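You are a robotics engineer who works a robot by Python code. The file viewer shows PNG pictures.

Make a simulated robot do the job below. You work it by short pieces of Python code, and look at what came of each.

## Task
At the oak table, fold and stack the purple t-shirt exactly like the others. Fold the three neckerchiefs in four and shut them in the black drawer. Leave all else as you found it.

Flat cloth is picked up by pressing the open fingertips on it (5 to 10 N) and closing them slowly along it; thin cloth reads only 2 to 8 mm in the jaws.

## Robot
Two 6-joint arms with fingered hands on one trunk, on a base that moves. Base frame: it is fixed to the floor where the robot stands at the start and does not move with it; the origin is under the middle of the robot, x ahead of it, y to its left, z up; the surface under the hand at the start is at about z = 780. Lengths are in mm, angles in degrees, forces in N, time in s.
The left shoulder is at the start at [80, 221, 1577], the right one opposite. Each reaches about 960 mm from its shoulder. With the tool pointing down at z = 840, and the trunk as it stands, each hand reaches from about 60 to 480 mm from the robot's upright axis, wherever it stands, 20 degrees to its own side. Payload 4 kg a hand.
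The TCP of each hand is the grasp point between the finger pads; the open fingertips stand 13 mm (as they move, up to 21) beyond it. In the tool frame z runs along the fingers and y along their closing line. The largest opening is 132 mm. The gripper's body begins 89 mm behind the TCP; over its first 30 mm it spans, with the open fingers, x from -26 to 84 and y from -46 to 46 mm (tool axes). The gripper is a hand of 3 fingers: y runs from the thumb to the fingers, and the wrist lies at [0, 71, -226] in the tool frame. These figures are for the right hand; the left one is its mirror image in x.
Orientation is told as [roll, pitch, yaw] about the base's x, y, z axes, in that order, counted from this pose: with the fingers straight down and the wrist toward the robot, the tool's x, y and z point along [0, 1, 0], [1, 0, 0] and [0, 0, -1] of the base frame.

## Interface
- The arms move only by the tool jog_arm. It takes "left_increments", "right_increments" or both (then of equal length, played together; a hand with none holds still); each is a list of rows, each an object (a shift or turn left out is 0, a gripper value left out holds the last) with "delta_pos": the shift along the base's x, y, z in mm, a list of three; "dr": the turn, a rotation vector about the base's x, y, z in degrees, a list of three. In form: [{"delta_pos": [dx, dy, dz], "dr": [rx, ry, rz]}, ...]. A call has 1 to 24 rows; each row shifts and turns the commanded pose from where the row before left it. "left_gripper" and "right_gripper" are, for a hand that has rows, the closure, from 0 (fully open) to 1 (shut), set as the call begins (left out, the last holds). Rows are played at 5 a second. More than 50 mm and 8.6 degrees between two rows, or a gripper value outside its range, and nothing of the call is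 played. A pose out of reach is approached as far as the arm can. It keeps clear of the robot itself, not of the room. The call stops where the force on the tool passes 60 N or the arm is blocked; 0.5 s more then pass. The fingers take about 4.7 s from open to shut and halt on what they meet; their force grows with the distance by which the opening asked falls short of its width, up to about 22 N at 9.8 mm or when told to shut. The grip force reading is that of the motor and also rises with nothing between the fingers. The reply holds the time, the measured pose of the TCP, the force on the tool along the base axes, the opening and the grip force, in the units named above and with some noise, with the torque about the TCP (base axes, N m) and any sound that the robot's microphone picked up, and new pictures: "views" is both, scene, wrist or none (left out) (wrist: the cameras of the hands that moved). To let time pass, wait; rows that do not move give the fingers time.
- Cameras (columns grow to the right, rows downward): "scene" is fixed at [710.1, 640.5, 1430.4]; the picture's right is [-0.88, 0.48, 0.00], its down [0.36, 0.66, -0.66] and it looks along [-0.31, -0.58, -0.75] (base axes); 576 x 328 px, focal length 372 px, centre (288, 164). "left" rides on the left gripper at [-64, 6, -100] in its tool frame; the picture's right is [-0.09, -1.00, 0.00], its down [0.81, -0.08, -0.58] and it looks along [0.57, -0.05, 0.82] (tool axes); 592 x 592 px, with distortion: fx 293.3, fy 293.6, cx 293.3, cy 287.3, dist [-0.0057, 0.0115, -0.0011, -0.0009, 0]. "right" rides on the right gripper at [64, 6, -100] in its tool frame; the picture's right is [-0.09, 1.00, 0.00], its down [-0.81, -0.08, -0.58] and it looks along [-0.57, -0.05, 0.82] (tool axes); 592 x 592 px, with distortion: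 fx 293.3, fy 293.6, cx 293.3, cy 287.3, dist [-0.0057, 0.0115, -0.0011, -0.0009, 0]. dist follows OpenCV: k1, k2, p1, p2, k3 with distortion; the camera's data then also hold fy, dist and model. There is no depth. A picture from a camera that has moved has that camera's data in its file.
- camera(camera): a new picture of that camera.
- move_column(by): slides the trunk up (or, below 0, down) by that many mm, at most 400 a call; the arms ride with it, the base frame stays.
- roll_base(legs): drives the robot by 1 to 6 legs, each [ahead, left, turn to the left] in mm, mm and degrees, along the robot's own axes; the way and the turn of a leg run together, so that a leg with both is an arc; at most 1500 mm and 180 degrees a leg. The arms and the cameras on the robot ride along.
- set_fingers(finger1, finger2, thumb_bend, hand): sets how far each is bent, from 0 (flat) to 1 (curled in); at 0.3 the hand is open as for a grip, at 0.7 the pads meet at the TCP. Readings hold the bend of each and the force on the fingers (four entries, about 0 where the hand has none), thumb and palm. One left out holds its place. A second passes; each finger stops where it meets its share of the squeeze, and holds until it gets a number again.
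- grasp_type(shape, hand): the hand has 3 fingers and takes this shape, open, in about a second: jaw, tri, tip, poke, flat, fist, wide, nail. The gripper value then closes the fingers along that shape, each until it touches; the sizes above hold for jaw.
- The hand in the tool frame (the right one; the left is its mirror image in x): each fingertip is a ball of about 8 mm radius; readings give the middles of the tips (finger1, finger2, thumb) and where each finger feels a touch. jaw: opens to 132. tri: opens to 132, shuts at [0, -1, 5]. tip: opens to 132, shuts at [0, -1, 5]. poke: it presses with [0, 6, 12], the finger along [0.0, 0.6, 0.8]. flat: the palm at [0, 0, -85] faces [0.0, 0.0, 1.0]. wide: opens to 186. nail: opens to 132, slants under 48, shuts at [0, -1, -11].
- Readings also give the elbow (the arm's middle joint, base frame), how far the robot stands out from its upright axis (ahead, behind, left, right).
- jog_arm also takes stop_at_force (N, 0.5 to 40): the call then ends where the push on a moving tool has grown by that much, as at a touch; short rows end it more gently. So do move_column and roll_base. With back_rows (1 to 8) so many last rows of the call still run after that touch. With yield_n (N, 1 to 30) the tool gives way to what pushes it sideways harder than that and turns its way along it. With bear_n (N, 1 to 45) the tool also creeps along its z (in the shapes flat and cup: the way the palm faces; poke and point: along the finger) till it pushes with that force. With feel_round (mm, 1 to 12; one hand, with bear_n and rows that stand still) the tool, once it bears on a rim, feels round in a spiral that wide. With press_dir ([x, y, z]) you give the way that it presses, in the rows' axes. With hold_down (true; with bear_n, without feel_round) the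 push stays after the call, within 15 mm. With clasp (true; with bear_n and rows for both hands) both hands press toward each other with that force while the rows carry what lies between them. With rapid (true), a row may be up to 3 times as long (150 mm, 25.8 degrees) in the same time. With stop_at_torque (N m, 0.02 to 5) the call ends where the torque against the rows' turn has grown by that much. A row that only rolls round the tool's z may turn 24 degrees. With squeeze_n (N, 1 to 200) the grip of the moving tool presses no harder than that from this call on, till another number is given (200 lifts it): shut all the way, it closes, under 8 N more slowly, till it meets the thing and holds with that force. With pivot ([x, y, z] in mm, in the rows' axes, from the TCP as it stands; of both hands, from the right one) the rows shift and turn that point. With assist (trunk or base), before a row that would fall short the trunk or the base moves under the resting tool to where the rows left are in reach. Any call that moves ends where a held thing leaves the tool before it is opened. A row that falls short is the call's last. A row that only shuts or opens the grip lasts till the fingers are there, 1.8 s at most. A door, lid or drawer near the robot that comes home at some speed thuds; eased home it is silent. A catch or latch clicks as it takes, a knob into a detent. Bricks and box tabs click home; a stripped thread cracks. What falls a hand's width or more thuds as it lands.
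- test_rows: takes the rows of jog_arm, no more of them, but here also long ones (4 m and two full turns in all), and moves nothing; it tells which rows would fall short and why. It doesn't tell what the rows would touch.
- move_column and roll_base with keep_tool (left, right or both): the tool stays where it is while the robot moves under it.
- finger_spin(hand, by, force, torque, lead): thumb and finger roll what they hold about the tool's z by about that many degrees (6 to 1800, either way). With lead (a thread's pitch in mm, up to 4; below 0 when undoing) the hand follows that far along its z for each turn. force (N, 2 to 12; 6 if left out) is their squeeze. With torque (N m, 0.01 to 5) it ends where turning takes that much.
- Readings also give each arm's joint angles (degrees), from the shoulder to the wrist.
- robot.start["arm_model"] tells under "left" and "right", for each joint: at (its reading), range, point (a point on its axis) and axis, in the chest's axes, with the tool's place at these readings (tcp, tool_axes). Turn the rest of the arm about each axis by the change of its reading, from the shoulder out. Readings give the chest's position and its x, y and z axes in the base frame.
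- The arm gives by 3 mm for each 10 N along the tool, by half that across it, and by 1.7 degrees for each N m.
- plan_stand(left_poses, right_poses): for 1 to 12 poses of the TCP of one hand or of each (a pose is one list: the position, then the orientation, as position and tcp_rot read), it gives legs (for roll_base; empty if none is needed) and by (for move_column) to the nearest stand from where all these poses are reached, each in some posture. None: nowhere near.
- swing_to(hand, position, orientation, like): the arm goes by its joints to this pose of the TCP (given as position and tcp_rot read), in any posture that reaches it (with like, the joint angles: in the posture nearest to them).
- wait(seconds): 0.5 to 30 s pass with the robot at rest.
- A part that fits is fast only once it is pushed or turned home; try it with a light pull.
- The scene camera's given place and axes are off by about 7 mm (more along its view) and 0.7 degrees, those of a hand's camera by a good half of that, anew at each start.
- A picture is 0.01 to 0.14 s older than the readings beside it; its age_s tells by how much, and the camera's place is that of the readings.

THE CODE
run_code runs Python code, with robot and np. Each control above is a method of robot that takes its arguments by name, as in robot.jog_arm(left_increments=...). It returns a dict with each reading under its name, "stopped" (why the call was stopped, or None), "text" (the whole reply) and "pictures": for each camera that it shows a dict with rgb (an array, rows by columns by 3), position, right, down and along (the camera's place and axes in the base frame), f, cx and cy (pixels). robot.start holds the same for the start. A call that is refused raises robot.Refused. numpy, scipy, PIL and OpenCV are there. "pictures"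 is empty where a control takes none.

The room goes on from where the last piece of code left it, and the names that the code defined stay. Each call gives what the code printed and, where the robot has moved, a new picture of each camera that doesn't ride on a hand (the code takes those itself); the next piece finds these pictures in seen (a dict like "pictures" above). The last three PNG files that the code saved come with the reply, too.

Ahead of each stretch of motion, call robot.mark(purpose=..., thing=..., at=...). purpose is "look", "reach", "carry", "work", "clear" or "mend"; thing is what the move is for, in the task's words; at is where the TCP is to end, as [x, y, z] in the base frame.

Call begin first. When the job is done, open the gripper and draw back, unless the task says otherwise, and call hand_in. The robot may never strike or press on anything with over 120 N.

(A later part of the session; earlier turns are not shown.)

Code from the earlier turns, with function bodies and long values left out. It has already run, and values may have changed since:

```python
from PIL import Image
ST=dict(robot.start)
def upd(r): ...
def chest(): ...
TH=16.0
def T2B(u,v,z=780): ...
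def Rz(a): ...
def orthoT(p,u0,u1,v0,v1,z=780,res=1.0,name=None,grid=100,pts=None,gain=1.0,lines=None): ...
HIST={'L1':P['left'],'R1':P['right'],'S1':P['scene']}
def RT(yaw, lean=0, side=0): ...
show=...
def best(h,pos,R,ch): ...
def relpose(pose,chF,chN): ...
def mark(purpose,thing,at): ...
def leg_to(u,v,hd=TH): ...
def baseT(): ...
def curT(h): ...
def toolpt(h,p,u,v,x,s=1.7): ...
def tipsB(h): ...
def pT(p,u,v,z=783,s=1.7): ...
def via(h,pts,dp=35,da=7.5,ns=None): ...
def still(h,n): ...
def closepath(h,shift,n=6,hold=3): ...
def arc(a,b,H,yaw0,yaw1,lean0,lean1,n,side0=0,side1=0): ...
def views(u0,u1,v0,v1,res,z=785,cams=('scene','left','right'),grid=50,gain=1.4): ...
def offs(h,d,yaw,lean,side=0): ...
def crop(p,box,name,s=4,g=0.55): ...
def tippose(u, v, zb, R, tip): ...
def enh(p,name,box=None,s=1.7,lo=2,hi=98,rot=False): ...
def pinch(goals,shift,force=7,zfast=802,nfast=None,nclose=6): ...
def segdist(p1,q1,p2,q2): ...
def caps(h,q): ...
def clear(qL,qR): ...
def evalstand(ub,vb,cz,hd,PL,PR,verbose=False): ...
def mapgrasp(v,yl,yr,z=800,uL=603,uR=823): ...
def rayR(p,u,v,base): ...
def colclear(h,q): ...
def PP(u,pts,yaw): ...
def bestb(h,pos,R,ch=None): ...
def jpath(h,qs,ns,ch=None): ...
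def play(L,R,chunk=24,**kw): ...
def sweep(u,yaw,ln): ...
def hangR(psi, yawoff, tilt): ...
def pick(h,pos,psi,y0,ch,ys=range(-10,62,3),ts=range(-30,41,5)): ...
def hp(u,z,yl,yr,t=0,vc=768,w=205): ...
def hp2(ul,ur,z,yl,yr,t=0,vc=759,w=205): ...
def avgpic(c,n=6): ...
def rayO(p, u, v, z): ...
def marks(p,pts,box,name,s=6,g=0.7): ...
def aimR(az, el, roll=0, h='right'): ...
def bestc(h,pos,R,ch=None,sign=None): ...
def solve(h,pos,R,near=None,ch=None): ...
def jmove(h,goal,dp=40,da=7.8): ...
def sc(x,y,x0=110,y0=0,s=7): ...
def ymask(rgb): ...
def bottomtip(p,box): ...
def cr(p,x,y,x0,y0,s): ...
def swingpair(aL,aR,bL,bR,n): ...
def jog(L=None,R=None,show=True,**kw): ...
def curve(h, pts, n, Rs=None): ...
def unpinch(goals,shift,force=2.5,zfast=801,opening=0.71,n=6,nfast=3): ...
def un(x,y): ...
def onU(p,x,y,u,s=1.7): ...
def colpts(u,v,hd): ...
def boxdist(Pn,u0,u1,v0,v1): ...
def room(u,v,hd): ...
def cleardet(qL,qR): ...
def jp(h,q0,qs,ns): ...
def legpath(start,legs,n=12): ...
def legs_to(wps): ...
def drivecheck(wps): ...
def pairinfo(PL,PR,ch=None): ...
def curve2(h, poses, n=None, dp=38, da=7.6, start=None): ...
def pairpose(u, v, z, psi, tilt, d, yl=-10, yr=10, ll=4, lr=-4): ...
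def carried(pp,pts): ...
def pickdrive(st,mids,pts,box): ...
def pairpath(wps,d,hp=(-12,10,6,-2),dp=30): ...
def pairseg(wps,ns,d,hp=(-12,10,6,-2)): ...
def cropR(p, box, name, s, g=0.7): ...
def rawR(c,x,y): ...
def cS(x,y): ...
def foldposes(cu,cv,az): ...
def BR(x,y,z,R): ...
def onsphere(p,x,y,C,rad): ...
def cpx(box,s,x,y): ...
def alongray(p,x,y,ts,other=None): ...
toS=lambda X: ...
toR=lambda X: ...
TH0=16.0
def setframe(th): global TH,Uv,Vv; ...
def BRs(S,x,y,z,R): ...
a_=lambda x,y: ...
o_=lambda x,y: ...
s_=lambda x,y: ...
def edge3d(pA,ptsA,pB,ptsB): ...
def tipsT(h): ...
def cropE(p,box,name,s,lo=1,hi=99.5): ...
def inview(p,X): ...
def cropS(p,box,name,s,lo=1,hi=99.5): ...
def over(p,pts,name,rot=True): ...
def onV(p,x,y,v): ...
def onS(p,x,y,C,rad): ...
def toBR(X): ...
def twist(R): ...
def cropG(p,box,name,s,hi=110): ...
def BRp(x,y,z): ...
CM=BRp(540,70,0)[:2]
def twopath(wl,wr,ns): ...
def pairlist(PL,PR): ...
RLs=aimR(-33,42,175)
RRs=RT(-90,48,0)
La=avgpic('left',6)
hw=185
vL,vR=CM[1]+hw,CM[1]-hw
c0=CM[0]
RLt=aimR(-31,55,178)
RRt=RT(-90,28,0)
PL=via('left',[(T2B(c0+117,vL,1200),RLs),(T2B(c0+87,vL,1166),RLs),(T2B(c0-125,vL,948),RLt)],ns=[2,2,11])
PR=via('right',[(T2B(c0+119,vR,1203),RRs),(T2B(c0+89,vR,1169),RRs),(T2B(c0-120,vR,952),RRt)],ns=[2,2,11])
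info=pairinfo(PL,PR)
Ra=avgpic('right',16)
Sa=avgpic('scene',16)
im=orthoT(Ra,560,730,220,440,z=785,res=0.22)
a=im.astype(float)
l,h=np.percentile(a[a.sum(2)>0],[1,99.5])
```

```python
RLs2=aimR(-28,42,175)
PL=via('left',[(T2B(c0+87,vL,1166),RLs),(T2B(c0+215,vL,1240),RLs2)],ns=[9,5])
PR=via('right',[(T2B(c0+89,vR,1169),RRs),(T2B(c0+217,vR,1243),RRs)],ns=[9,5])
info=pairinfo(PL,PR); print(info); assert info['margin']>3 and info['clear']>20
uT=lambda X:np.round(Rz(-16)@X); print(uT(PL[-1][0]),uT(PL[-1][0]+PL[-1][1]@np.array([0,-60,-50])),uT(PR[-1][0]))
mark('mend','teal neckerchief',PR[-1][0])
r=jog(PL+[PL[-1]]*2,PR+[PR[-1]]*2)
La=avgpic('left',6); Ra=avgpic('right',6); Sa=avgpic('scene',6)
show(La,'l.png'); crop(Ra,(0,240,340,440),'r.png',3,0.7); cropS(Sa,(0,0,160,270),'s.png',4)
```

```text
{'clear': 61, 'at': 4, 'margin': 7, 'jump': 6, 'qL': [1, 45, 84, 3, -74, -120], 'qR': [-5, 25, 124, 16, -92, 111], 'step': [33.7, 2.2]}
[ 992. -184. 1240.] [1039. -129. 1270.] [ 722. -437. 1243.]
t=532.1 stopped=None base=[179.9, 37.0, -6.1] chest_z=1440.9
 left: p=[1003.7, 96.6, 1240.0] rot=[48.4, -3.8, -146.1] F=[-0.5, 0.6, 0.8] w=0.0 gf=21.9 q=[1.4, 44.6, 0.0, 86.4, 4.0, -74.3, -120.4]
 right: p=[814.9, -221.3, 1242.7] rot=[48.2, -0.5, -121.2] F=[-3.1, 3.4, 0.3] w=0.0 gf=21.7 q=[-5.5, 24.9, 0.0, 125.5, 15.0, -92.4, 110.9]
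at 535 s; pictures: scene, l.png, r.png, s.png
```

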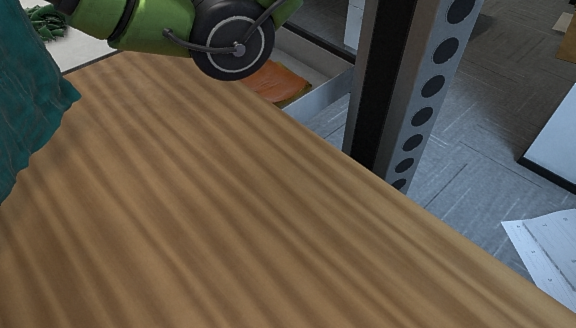

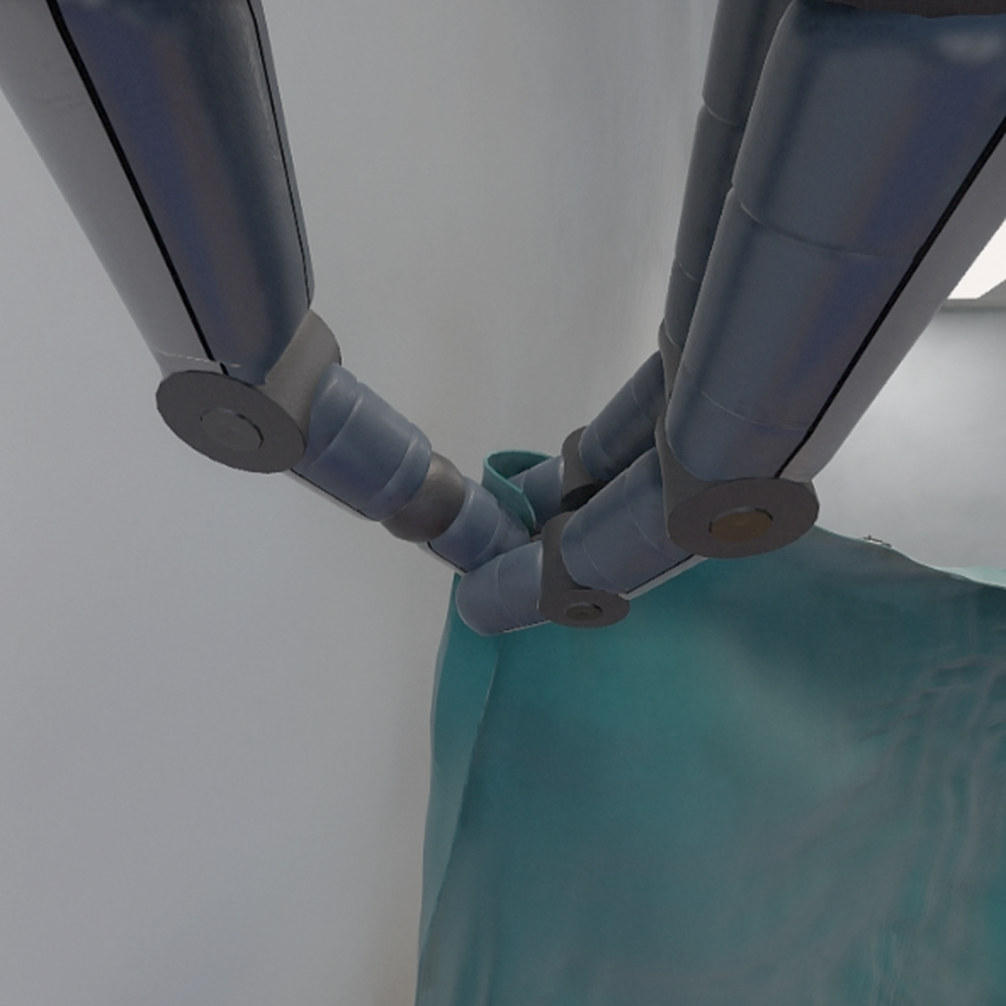

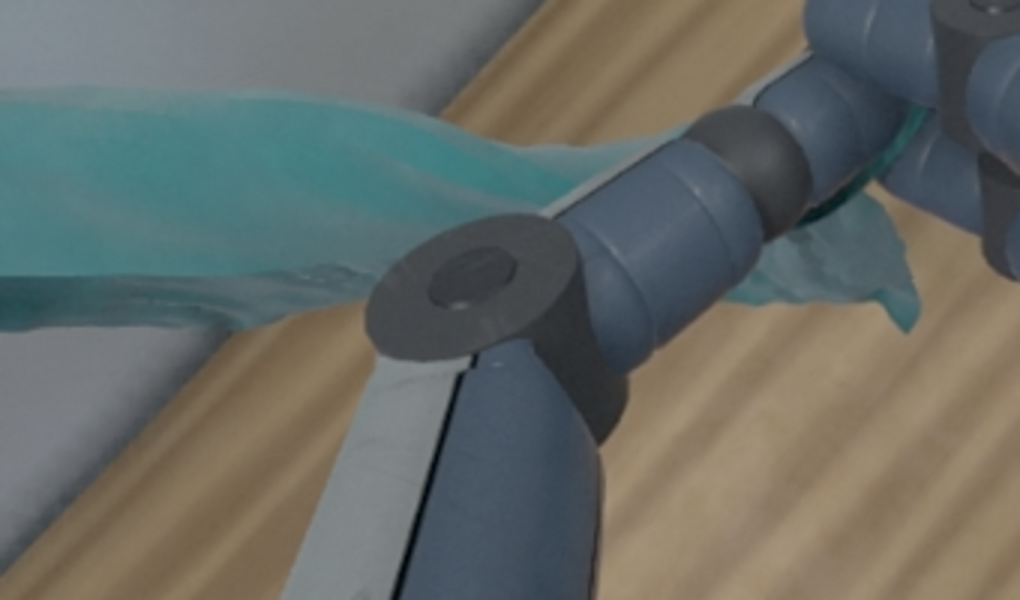

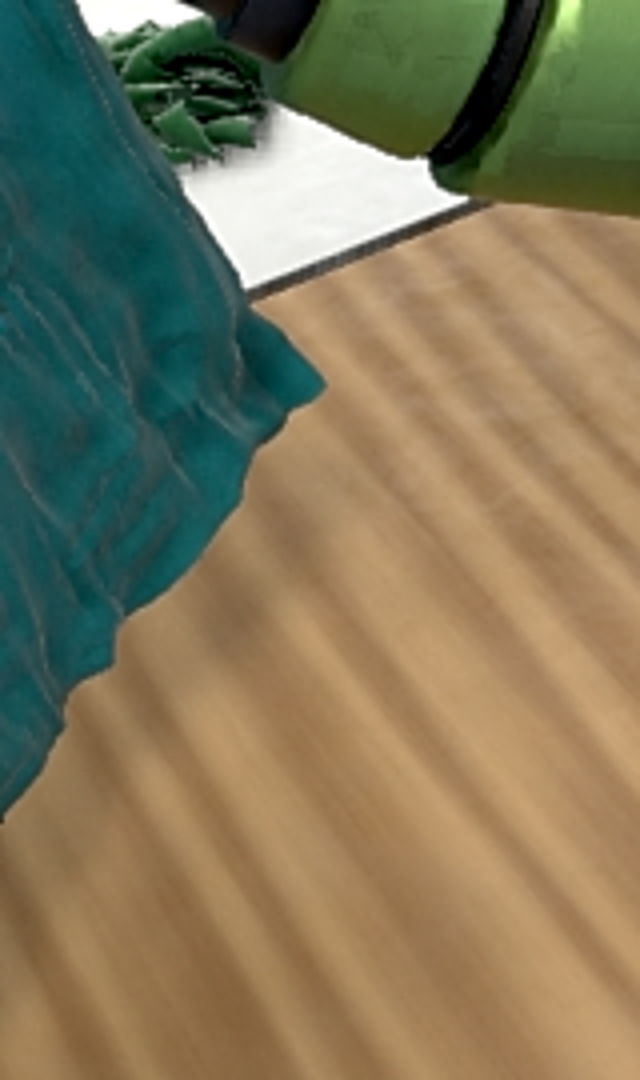

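```python
wl=[((c0+198,vL,1196),RLs2),((c0+110,vL,1152),RLs),((c0+20,vL,1090),aimR(-32,47,176)),((c0-125,vL,948),RLt)]
wr=[((c0+200,vR,1199),RRs),((c0+112,vR,1155),RRs),((c0+23,vR,1093),RT(-90,40,0)),((c0-120,vR,952),RRt)]
PL,PR=twopath(wl,wr,[2,4,4,8])
info=pairinfo(PL,PR); print(info); assert info['margin']>3 and info['clear']>20
mark('work','teal neckerchief',PR[-1][0])
r=jog(PL,PR)
views(380,830,150,710,0.56,z=782,cams=('scene','left','right'))
```

```text
{'clear': 67, 'at': 10, 'margin': 7, 'jump': 4, 'qL': [25, -8, 116, 21, -62, -157], 'qR': [-46, -25, 133, -9, -61, 152], 'step': [27.9, 2.0]}
t=539.3 stopped=None base=[179.9, 37.0, -6.1] chest_z=1440.9
 left: p=[712.3, 272.5, 948.0] rot=[34.6, -0.8, -150.2] F=[0.4, 1.3, 0.4] w=0.0 gf=22.0 q=[24.2, -8.2, 0.0, 116.4, 19.8, -61.7, -157.1]
 right: p=[525.7, -47.4, 952.0] rot=[27.8, 0.2, -121.5] F=[-1.6, 1.6, 0.1] w=0.0 gf=21.9 q=[-46.1, -25.5, 0.0, 132.8, -8.8, -60.5, 152.3]
at 539 s; pictures: scene, o_scene.png, o_left.png, o_right.png
```

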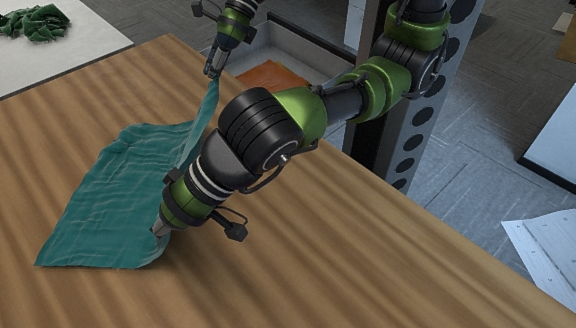

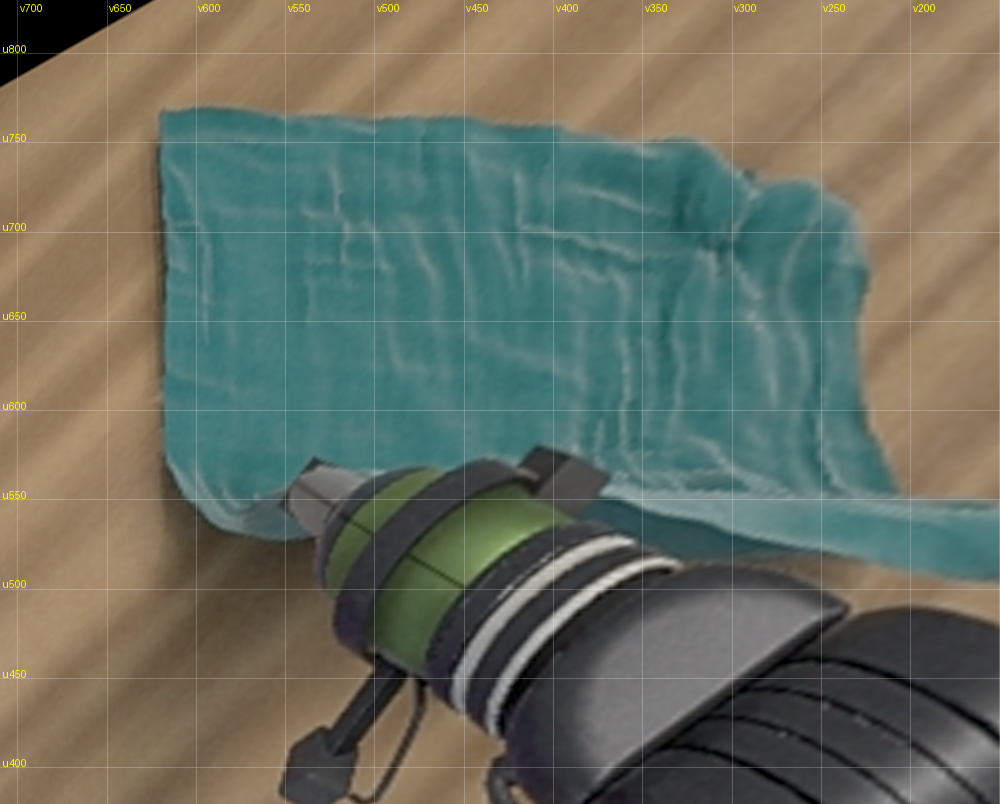

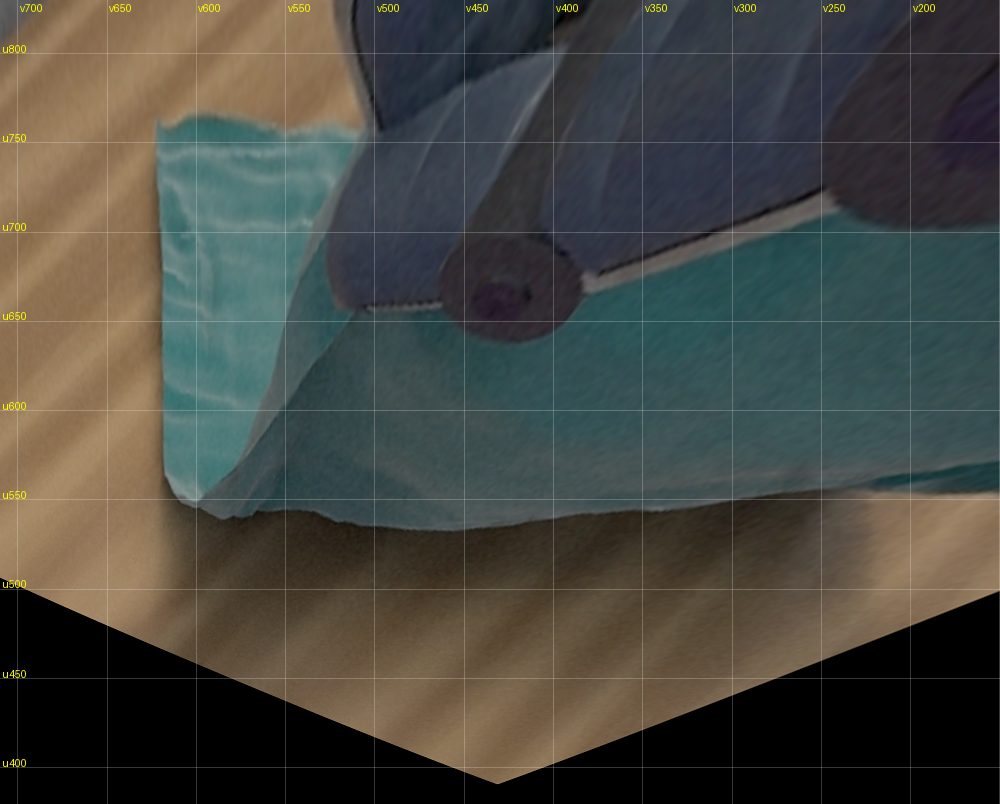

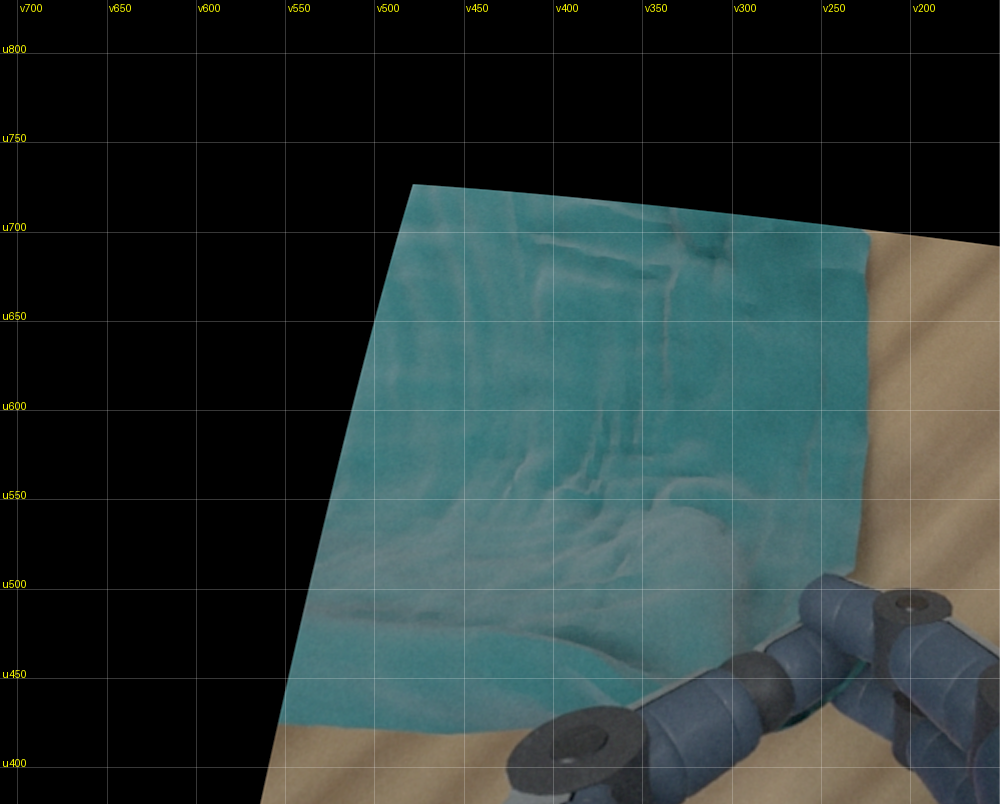

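```python
Sa=avgpic('scene',12); cropS(Sa,(90,105,190,175),'s0.png',9)
for zz,f,az in [(1020,-125,-31),(1020,-140,-24),(1030,-150,-20),(1000,-160,-18)]:
    PL=via('left',[(T2B(c0+f,vL,zz),aimR(az,55,178))],ns=[6]); PR=via('right',[(T2B(c0+f+3,vR,zz+4),RT(-86,22,0))],ns=[6])
    print(zz,f,pairinfo(PL,PR))
ch=chest()
for f in (100,120,150):
    print(f,[(c,round(best('left',T2B(c0+f,vL,800),aimR(*c),ch)[1]),np.round(best('left',T2B(c0+f,vL,800),aimR(*c),ch)[0]).astype(int).tolist()) for c in [(-35,65,180),(-40,74,180)]])
```

```text
1020 -125 {'clear': 88, 'at': 0, 'margin': 5, 'jump': 4, 'qL': [24, -4, 124, 19, -74, -153], 'qR': [-40, -18, 142, 3, -81, 144], 'step': [12.0, 1.2]}
1020 -140 {'clear': 84, 'at': 1, 'margin': 4, 'jump': 4, 'qL': [24, -7, 128, 13, -72, -147], 'qR': [-43, -19, 143, 0, -81, 147], 'step': [12.3, 1.2]}
1030 -150 {'clear': 79, 'at': 2, 'margin': 2, 'jump': 4, 'qL': [24, -9, 131, 10, -73, -143], 'qR': [-46, -19, 145, -1, -83, 149], 'step': [14.4, 1.8]}
1000 -160 {'clear': 58, 'at': 5, 'margin': 5, 'jump': 3, 'qL': [25, -12, 129, 9, -67, -143], 'qR': [-49, -22, 142, -3, -76, 151], 'step': [10.6, 2.1]}
100 [((-35, 65, 180), 30, [2, 26, 50, -1, -30, -142]), ((-40, 74, 180), 28, [0, 29, 47, -8, -34, -144])]
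120 [((-35, 65, 180), 32, [1, 31, 43, -3, -27, -140]), ((-40, 74, 180), 30, [-1, 34, 38, -10, -31, -142])]
150 [((-35, 65, 180), 23, [0, 40, 25, -7, -20, -135]), ((-40, 74, 180), -99, [0, 0, 0, 0, 0, 0])]
at 539 s; pictures: s0.png
```

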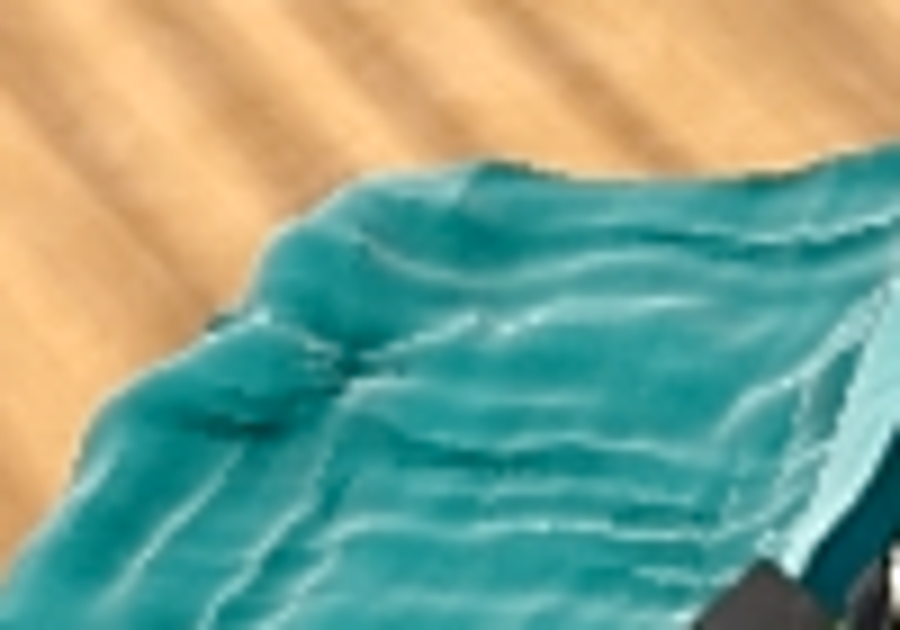

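```python
PL=via('left',[(T2B(c0-158,vL,1000),aimR(-18,55,178))],ns=[7]); PR=via('right',[(T2B(c0-155,vR,1004),RT(-86,22,0))],ns=[7])
mark('mend','teal neckerchief',PR[-1][0])
r=jog(PL,PR)
Sa=avgpic('scene',12); cropS(Sa,(105,105,205,175),'s.png',9)
orthoT(Sa,380,830,150,710,z=782,res=0.56,name='o_scene.png',gain=1.4,grid=50); orthoT(avgpic('right',6),380,830,150,710,z=782,res=0.56,name='o_right.png',gain=1.4,grid=50)
```

```text
t=541.4 stopped=None base=[179.9, 37.0, -6.1] chest_z=1440.9
 left: p=[684.9, 289.0, 999.7] rot=[34.8, -1.2, -137.6] F=[0.1, -0.3, -0.1] w=0.0 gf=22.3 q=[24.7, -12.4, 0.0, 129.2, 9.2, -67.5, -142.5]
 right: p=[496.9, -29.3, 1003.7] rot=[22.2, -1.2, -117.1] F=[-1.1, 1.9, -1.0] w=0.0 gf=22.0 q=[-48.4, -22.7, 0.0, 141.9, -3.0, -75.6, 150.6]
at 542 s; pictures: scene, s.png, o_scene.png, o_right.png
```

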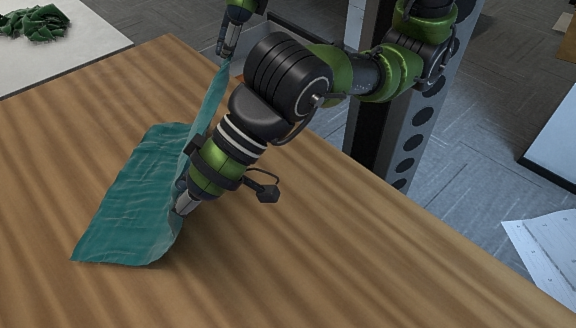

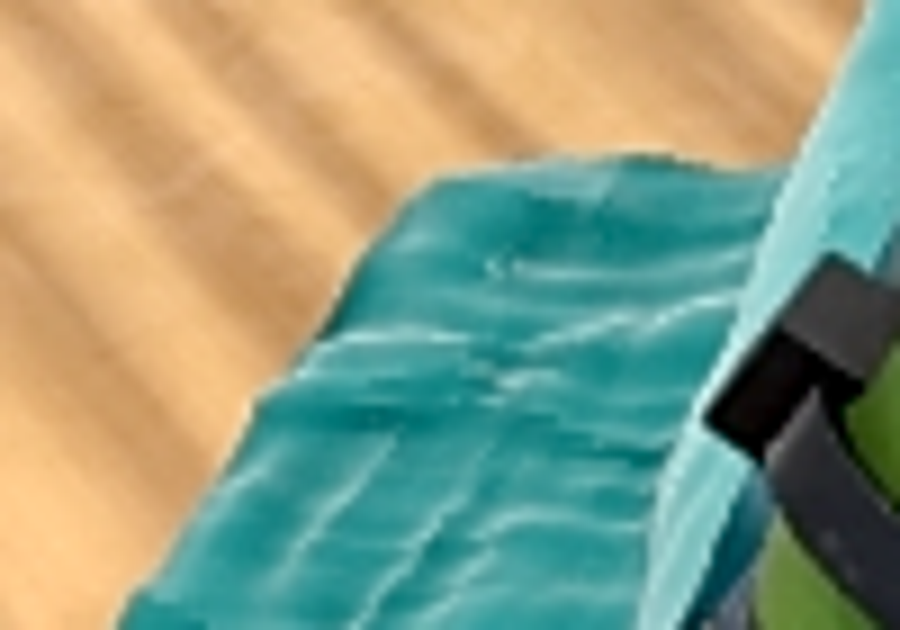

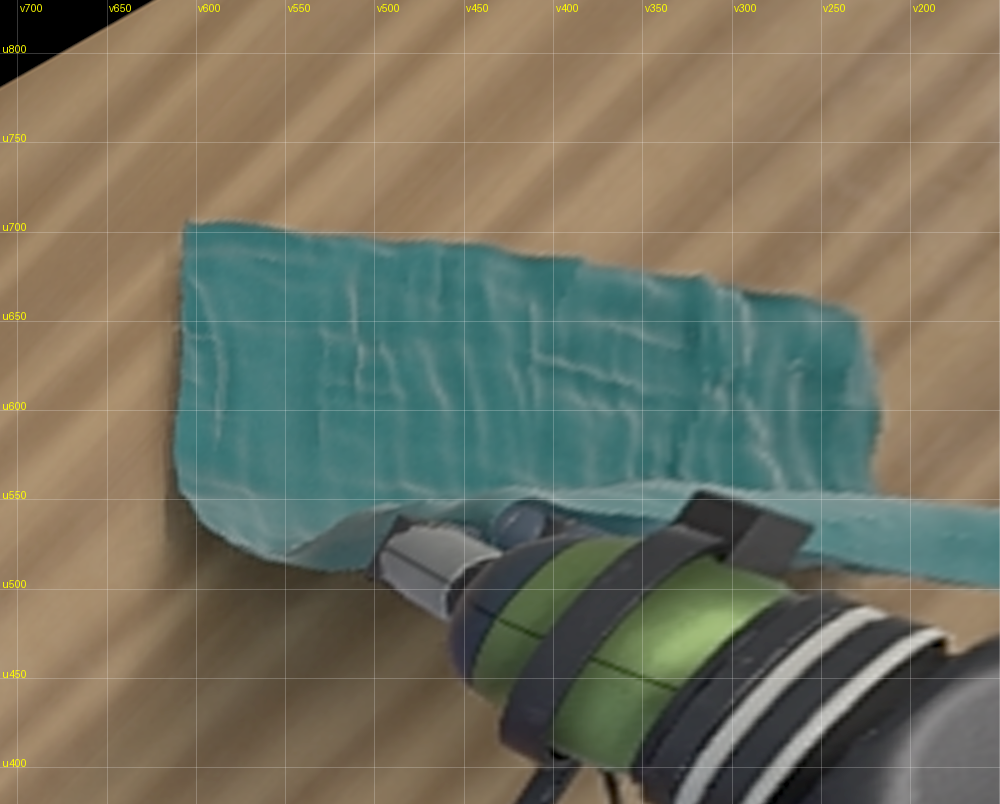

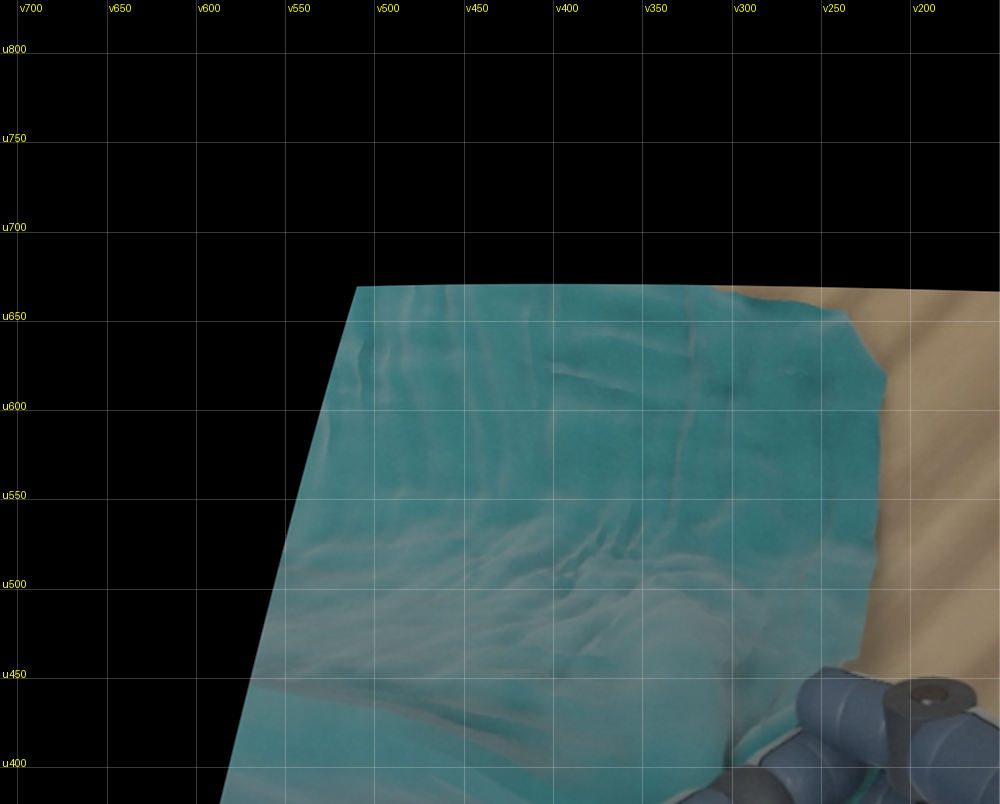

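```python
THW=TH; setframe(TH0)
(u,v),hd=baseT(); leg=[-42,-15,6.0]
pp=legpath((u,v,hd-TH),[leg]); print([room(*p) for p in pp],pp[-1]); setframe(THW)
mark('mend','teal neckerchief',T2B(c0-200,vR,1004))
r=upd(robot.roll_base(legs=[leg])); print(r['stopped'],ST['robot x, y, heading'],curT('left'),curT('right'))
Sa=avgpic('scene',12); cropS(Sa,(125,105,225,175),'s.png',9)
orthoT(Sa,300,750,150,710,z=782,res=0.56,name='o_scene.png',gain=1.4,grid=50); orthoT(avgpic('right',6),300,750,150,710,z=782,res=0.56,name='o_right.png',gain=1.4,grid=50)
```

```text
[57, 57, 56, 55, 54, 53, 52, 51, 50, 49, 48, 47] (np.float64(138.4242515454136), np.float64(-14.430884979643738), -16.1)
None [138.9, 27.9, -0.3] [356.2 598.  999.1] [ 398.2  231.  1003.1]
at 544 s; pictures: scene, s.png, o_scene.png, o_right.png
```

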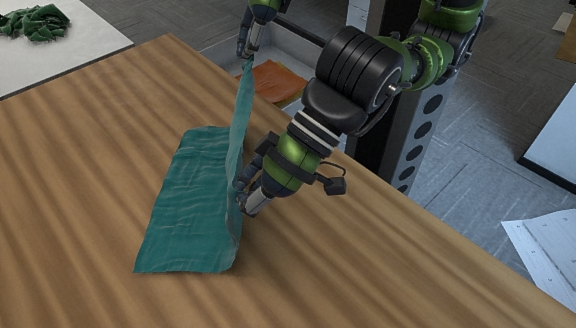

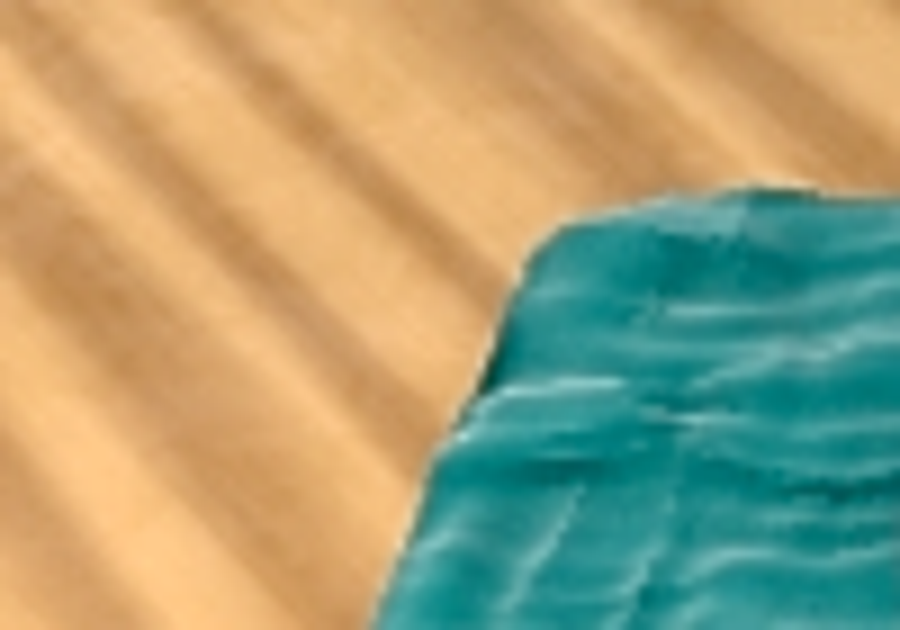

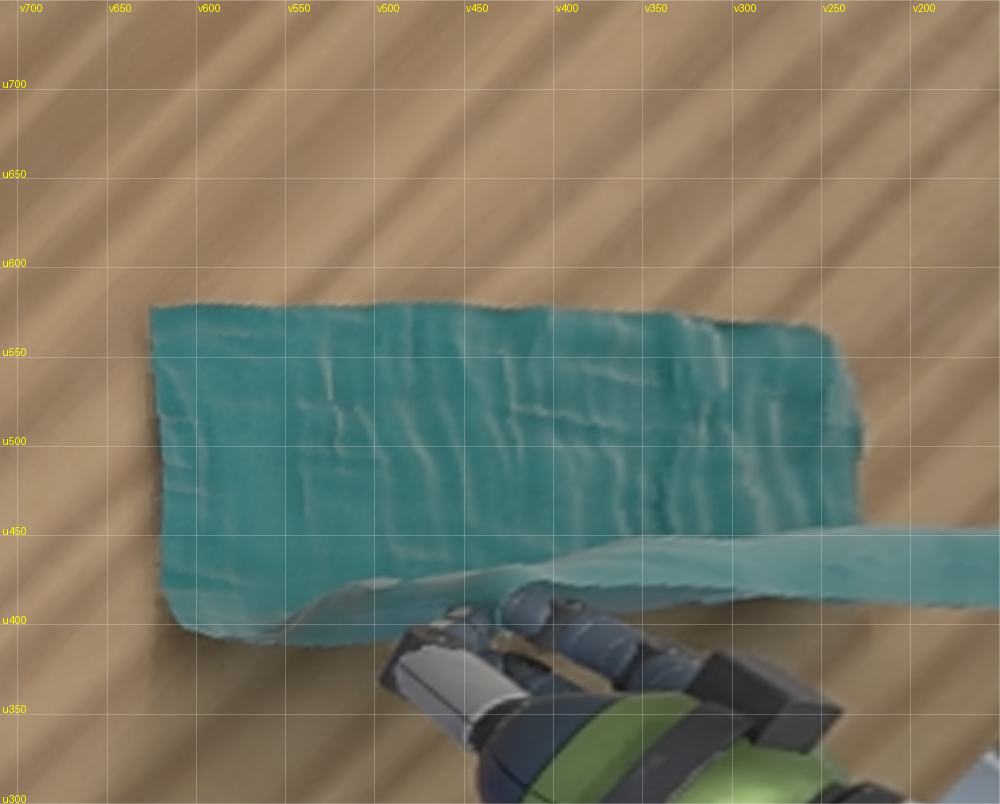

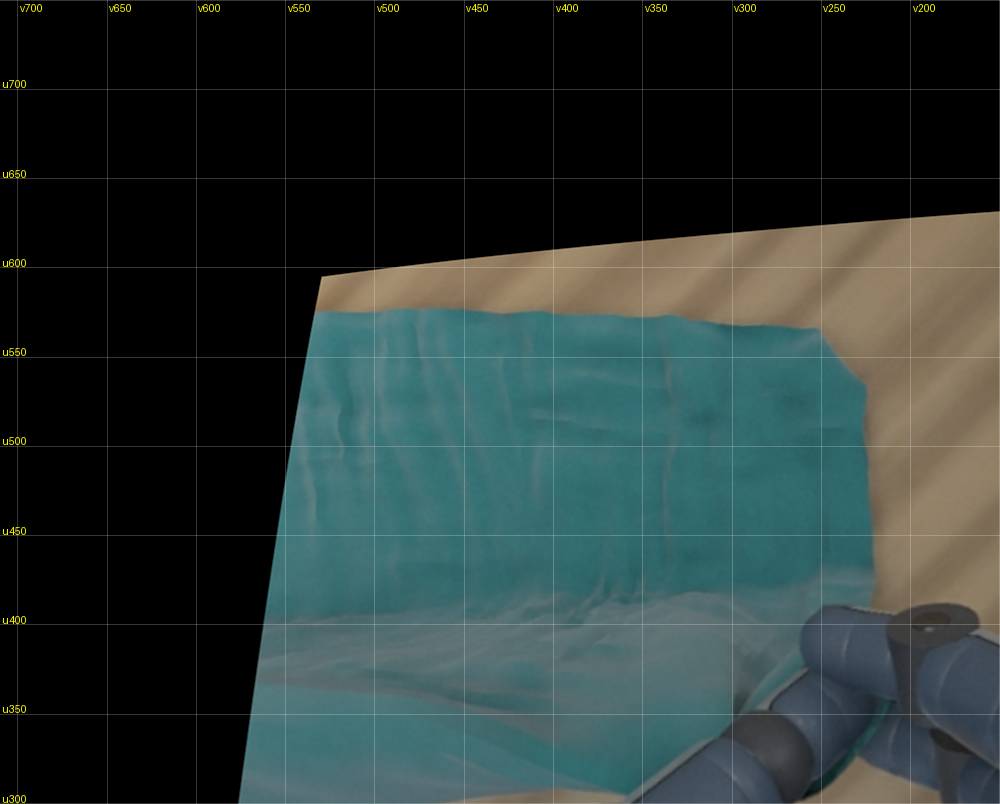

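```python
RLf=aimR(-34,72,180); RRf=RT(-88,5,0)
wl=[((368,602,958),aimR(-20,57,178)),((402,604,938),aimR(-23,60,179)),((543,606,818),RLf)]
wr=[((400,234,955),RT(-86,19,0)),((418,236,922),RT(-87,15,0)),((515,238,820),RRf)]
PL,PR=twopath(wl,wr,[3,2,9])
info=pairinfo(PL,PR); print(info); assert info['margin']>2 and info['clear']>20
mark('work','teal neckerchief',T2B(530,238,801))
r=jog(PL,PR)
views(300,680,170,680,0.5,z=783,cams=('scene',))
for c in ('left','right'): show(avgpic(c,4),c[0]+'.png',rot=(c=='left'))
```

```text
{'clear': 56, 'at': 12, 'margin': 8, 'jump': 6, 'qL': [3, 14, 73, -2, -44, -151], 'qR': [-15, -11, 104, 28, -63, 126], 'step': [21.8, 2.7]}
t=547.4 stopped=None base=[139.0, 27.9, -0.3] chest_z=1440.9
 left: p=[777.1, 237.9, 818.5] rot=[17.8, 0.0, -155.3] F=[0.1, 0.0, 1.2] w=0.0 gf=21.8 q=[3.0, 13.4, 0.0, 74.5, -1.7, -44.6, -150.9]
 right: p=[562.7, -62.4, 821.0] rot=[5.0, -0.3, -119.1] F=[-0.8, 0.5, -0.5] w=0.0 gf=22.0 q=[-15.5, -11.9, 0.0, 105.1, 27.3, -62.9, 126.7]
at 548 s; pictures: scene, o_scene.png, l.png, r.png
```

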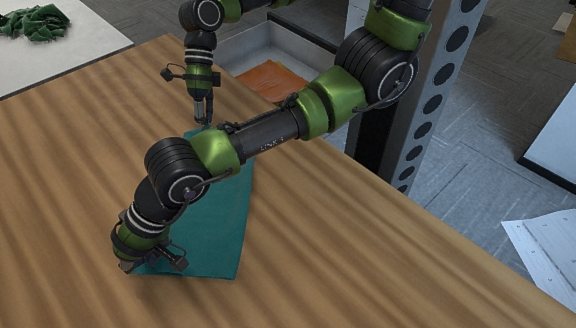

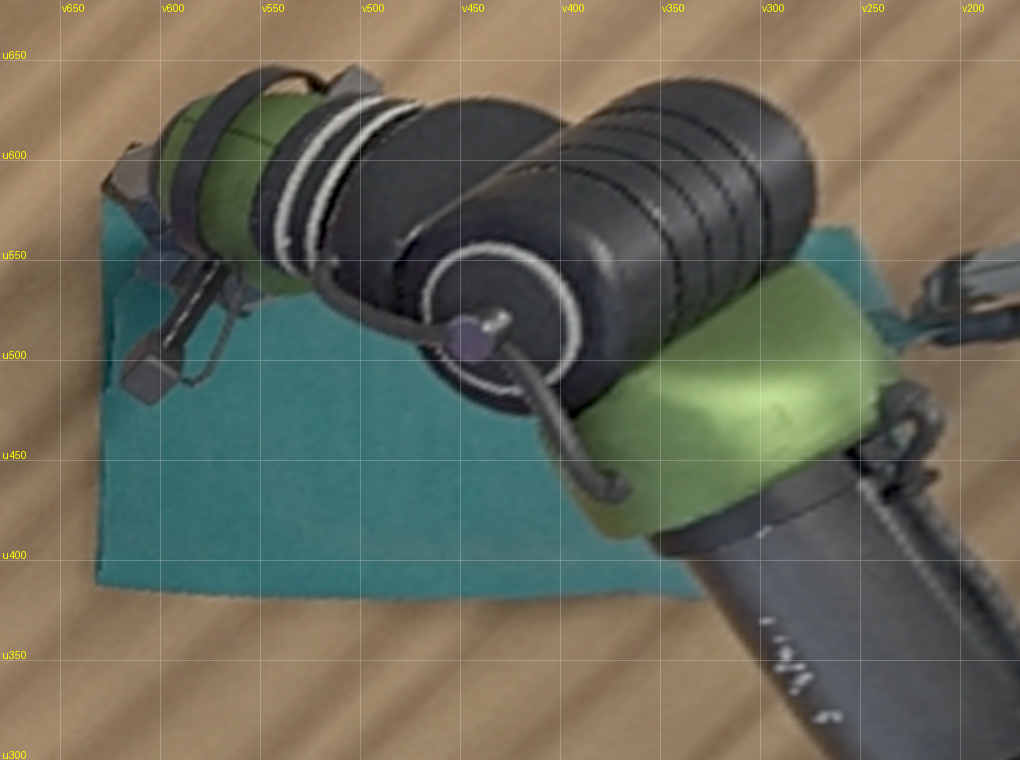

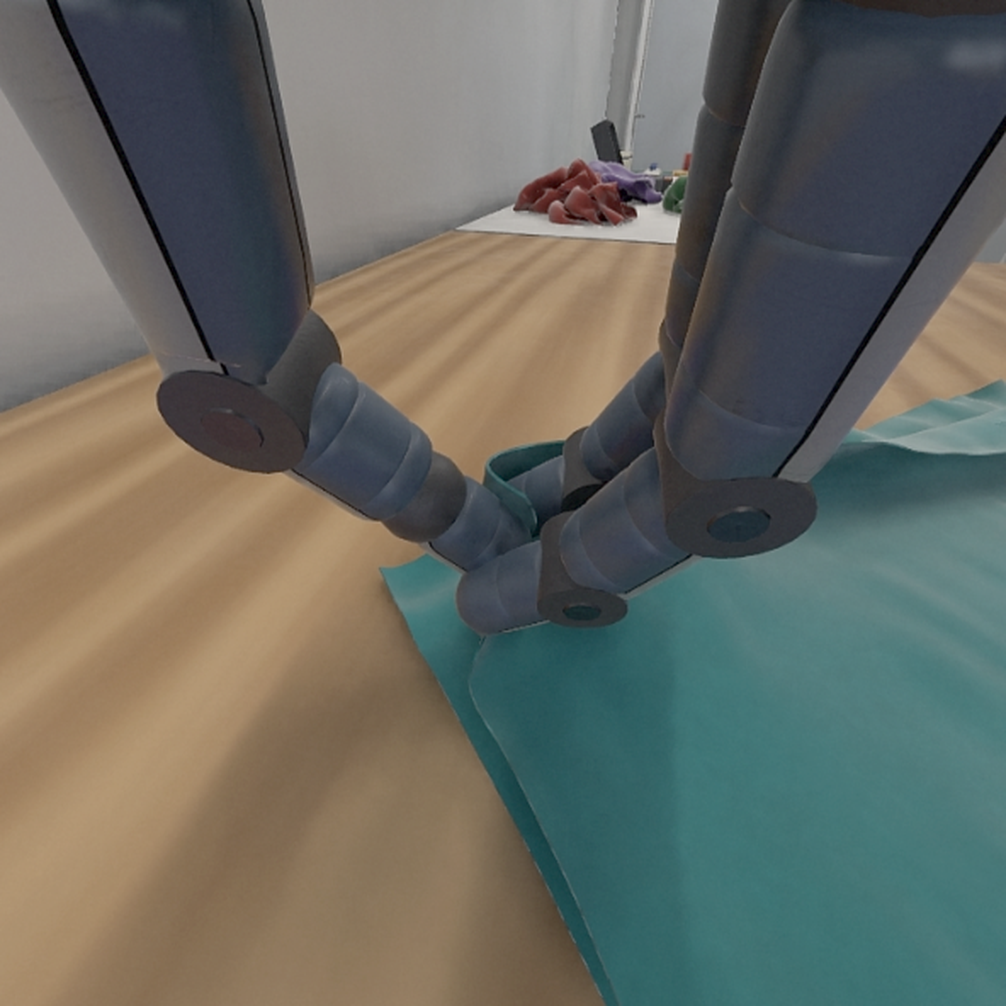

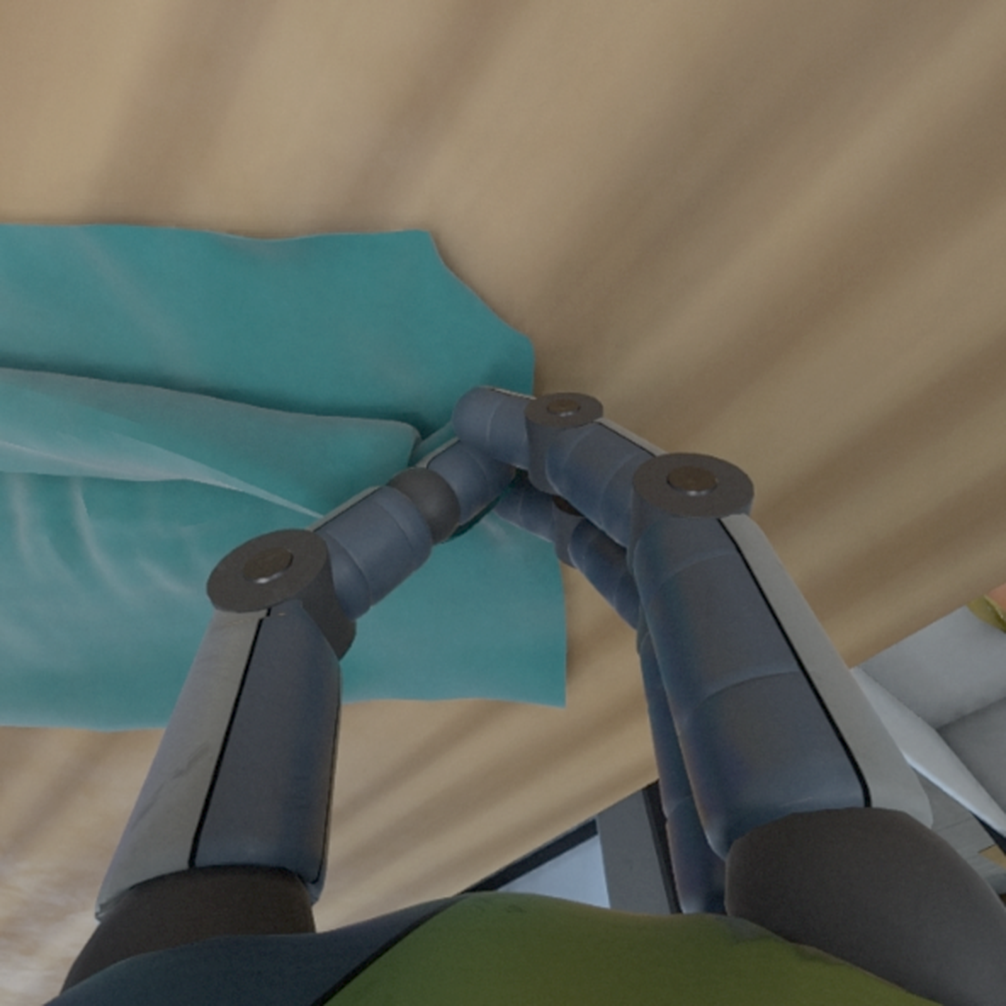

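```python
PL=via('left',[(T2B(563,609,802),RLf)],ns=[4]); PR=via('right',[(T2B(554,234,806),RT(-88,5,0))],ns=[4])
r=jog(PL,PR)
for c in ('left','right'): show(avgpic(c,6),c[0]+'.png',rot=(c=='left'))
cropS(avgpic('scene',10),(160,100,280,190),'s.png',8)
```

```text
t=549.1 stopped=None base=[139.0, 27.9, -0.3] chest_z=1440.9
 left: p=[796.6, 231.0, 801.9] rot=[18.2, 0.2, -154.8] F=[0.0, 0.6, 0.2] w=0.0 gf=22.2 q=[2.1, 17.1, 0.0, 66.5, -3.1, -40.0, -148.6]
 right: p=[596.0, -85.8, 805.4] rot=[5.0, -0.3, -119.1] F=[-1.1, 1.1, -0.9] w=0.0 gf=22.4 q=[-10.1, -7.7, 0.0, 98.6, 30.4, -63.6, 120.1]
at 549 s; pictures: scene, l.png, r.png, s.png
```

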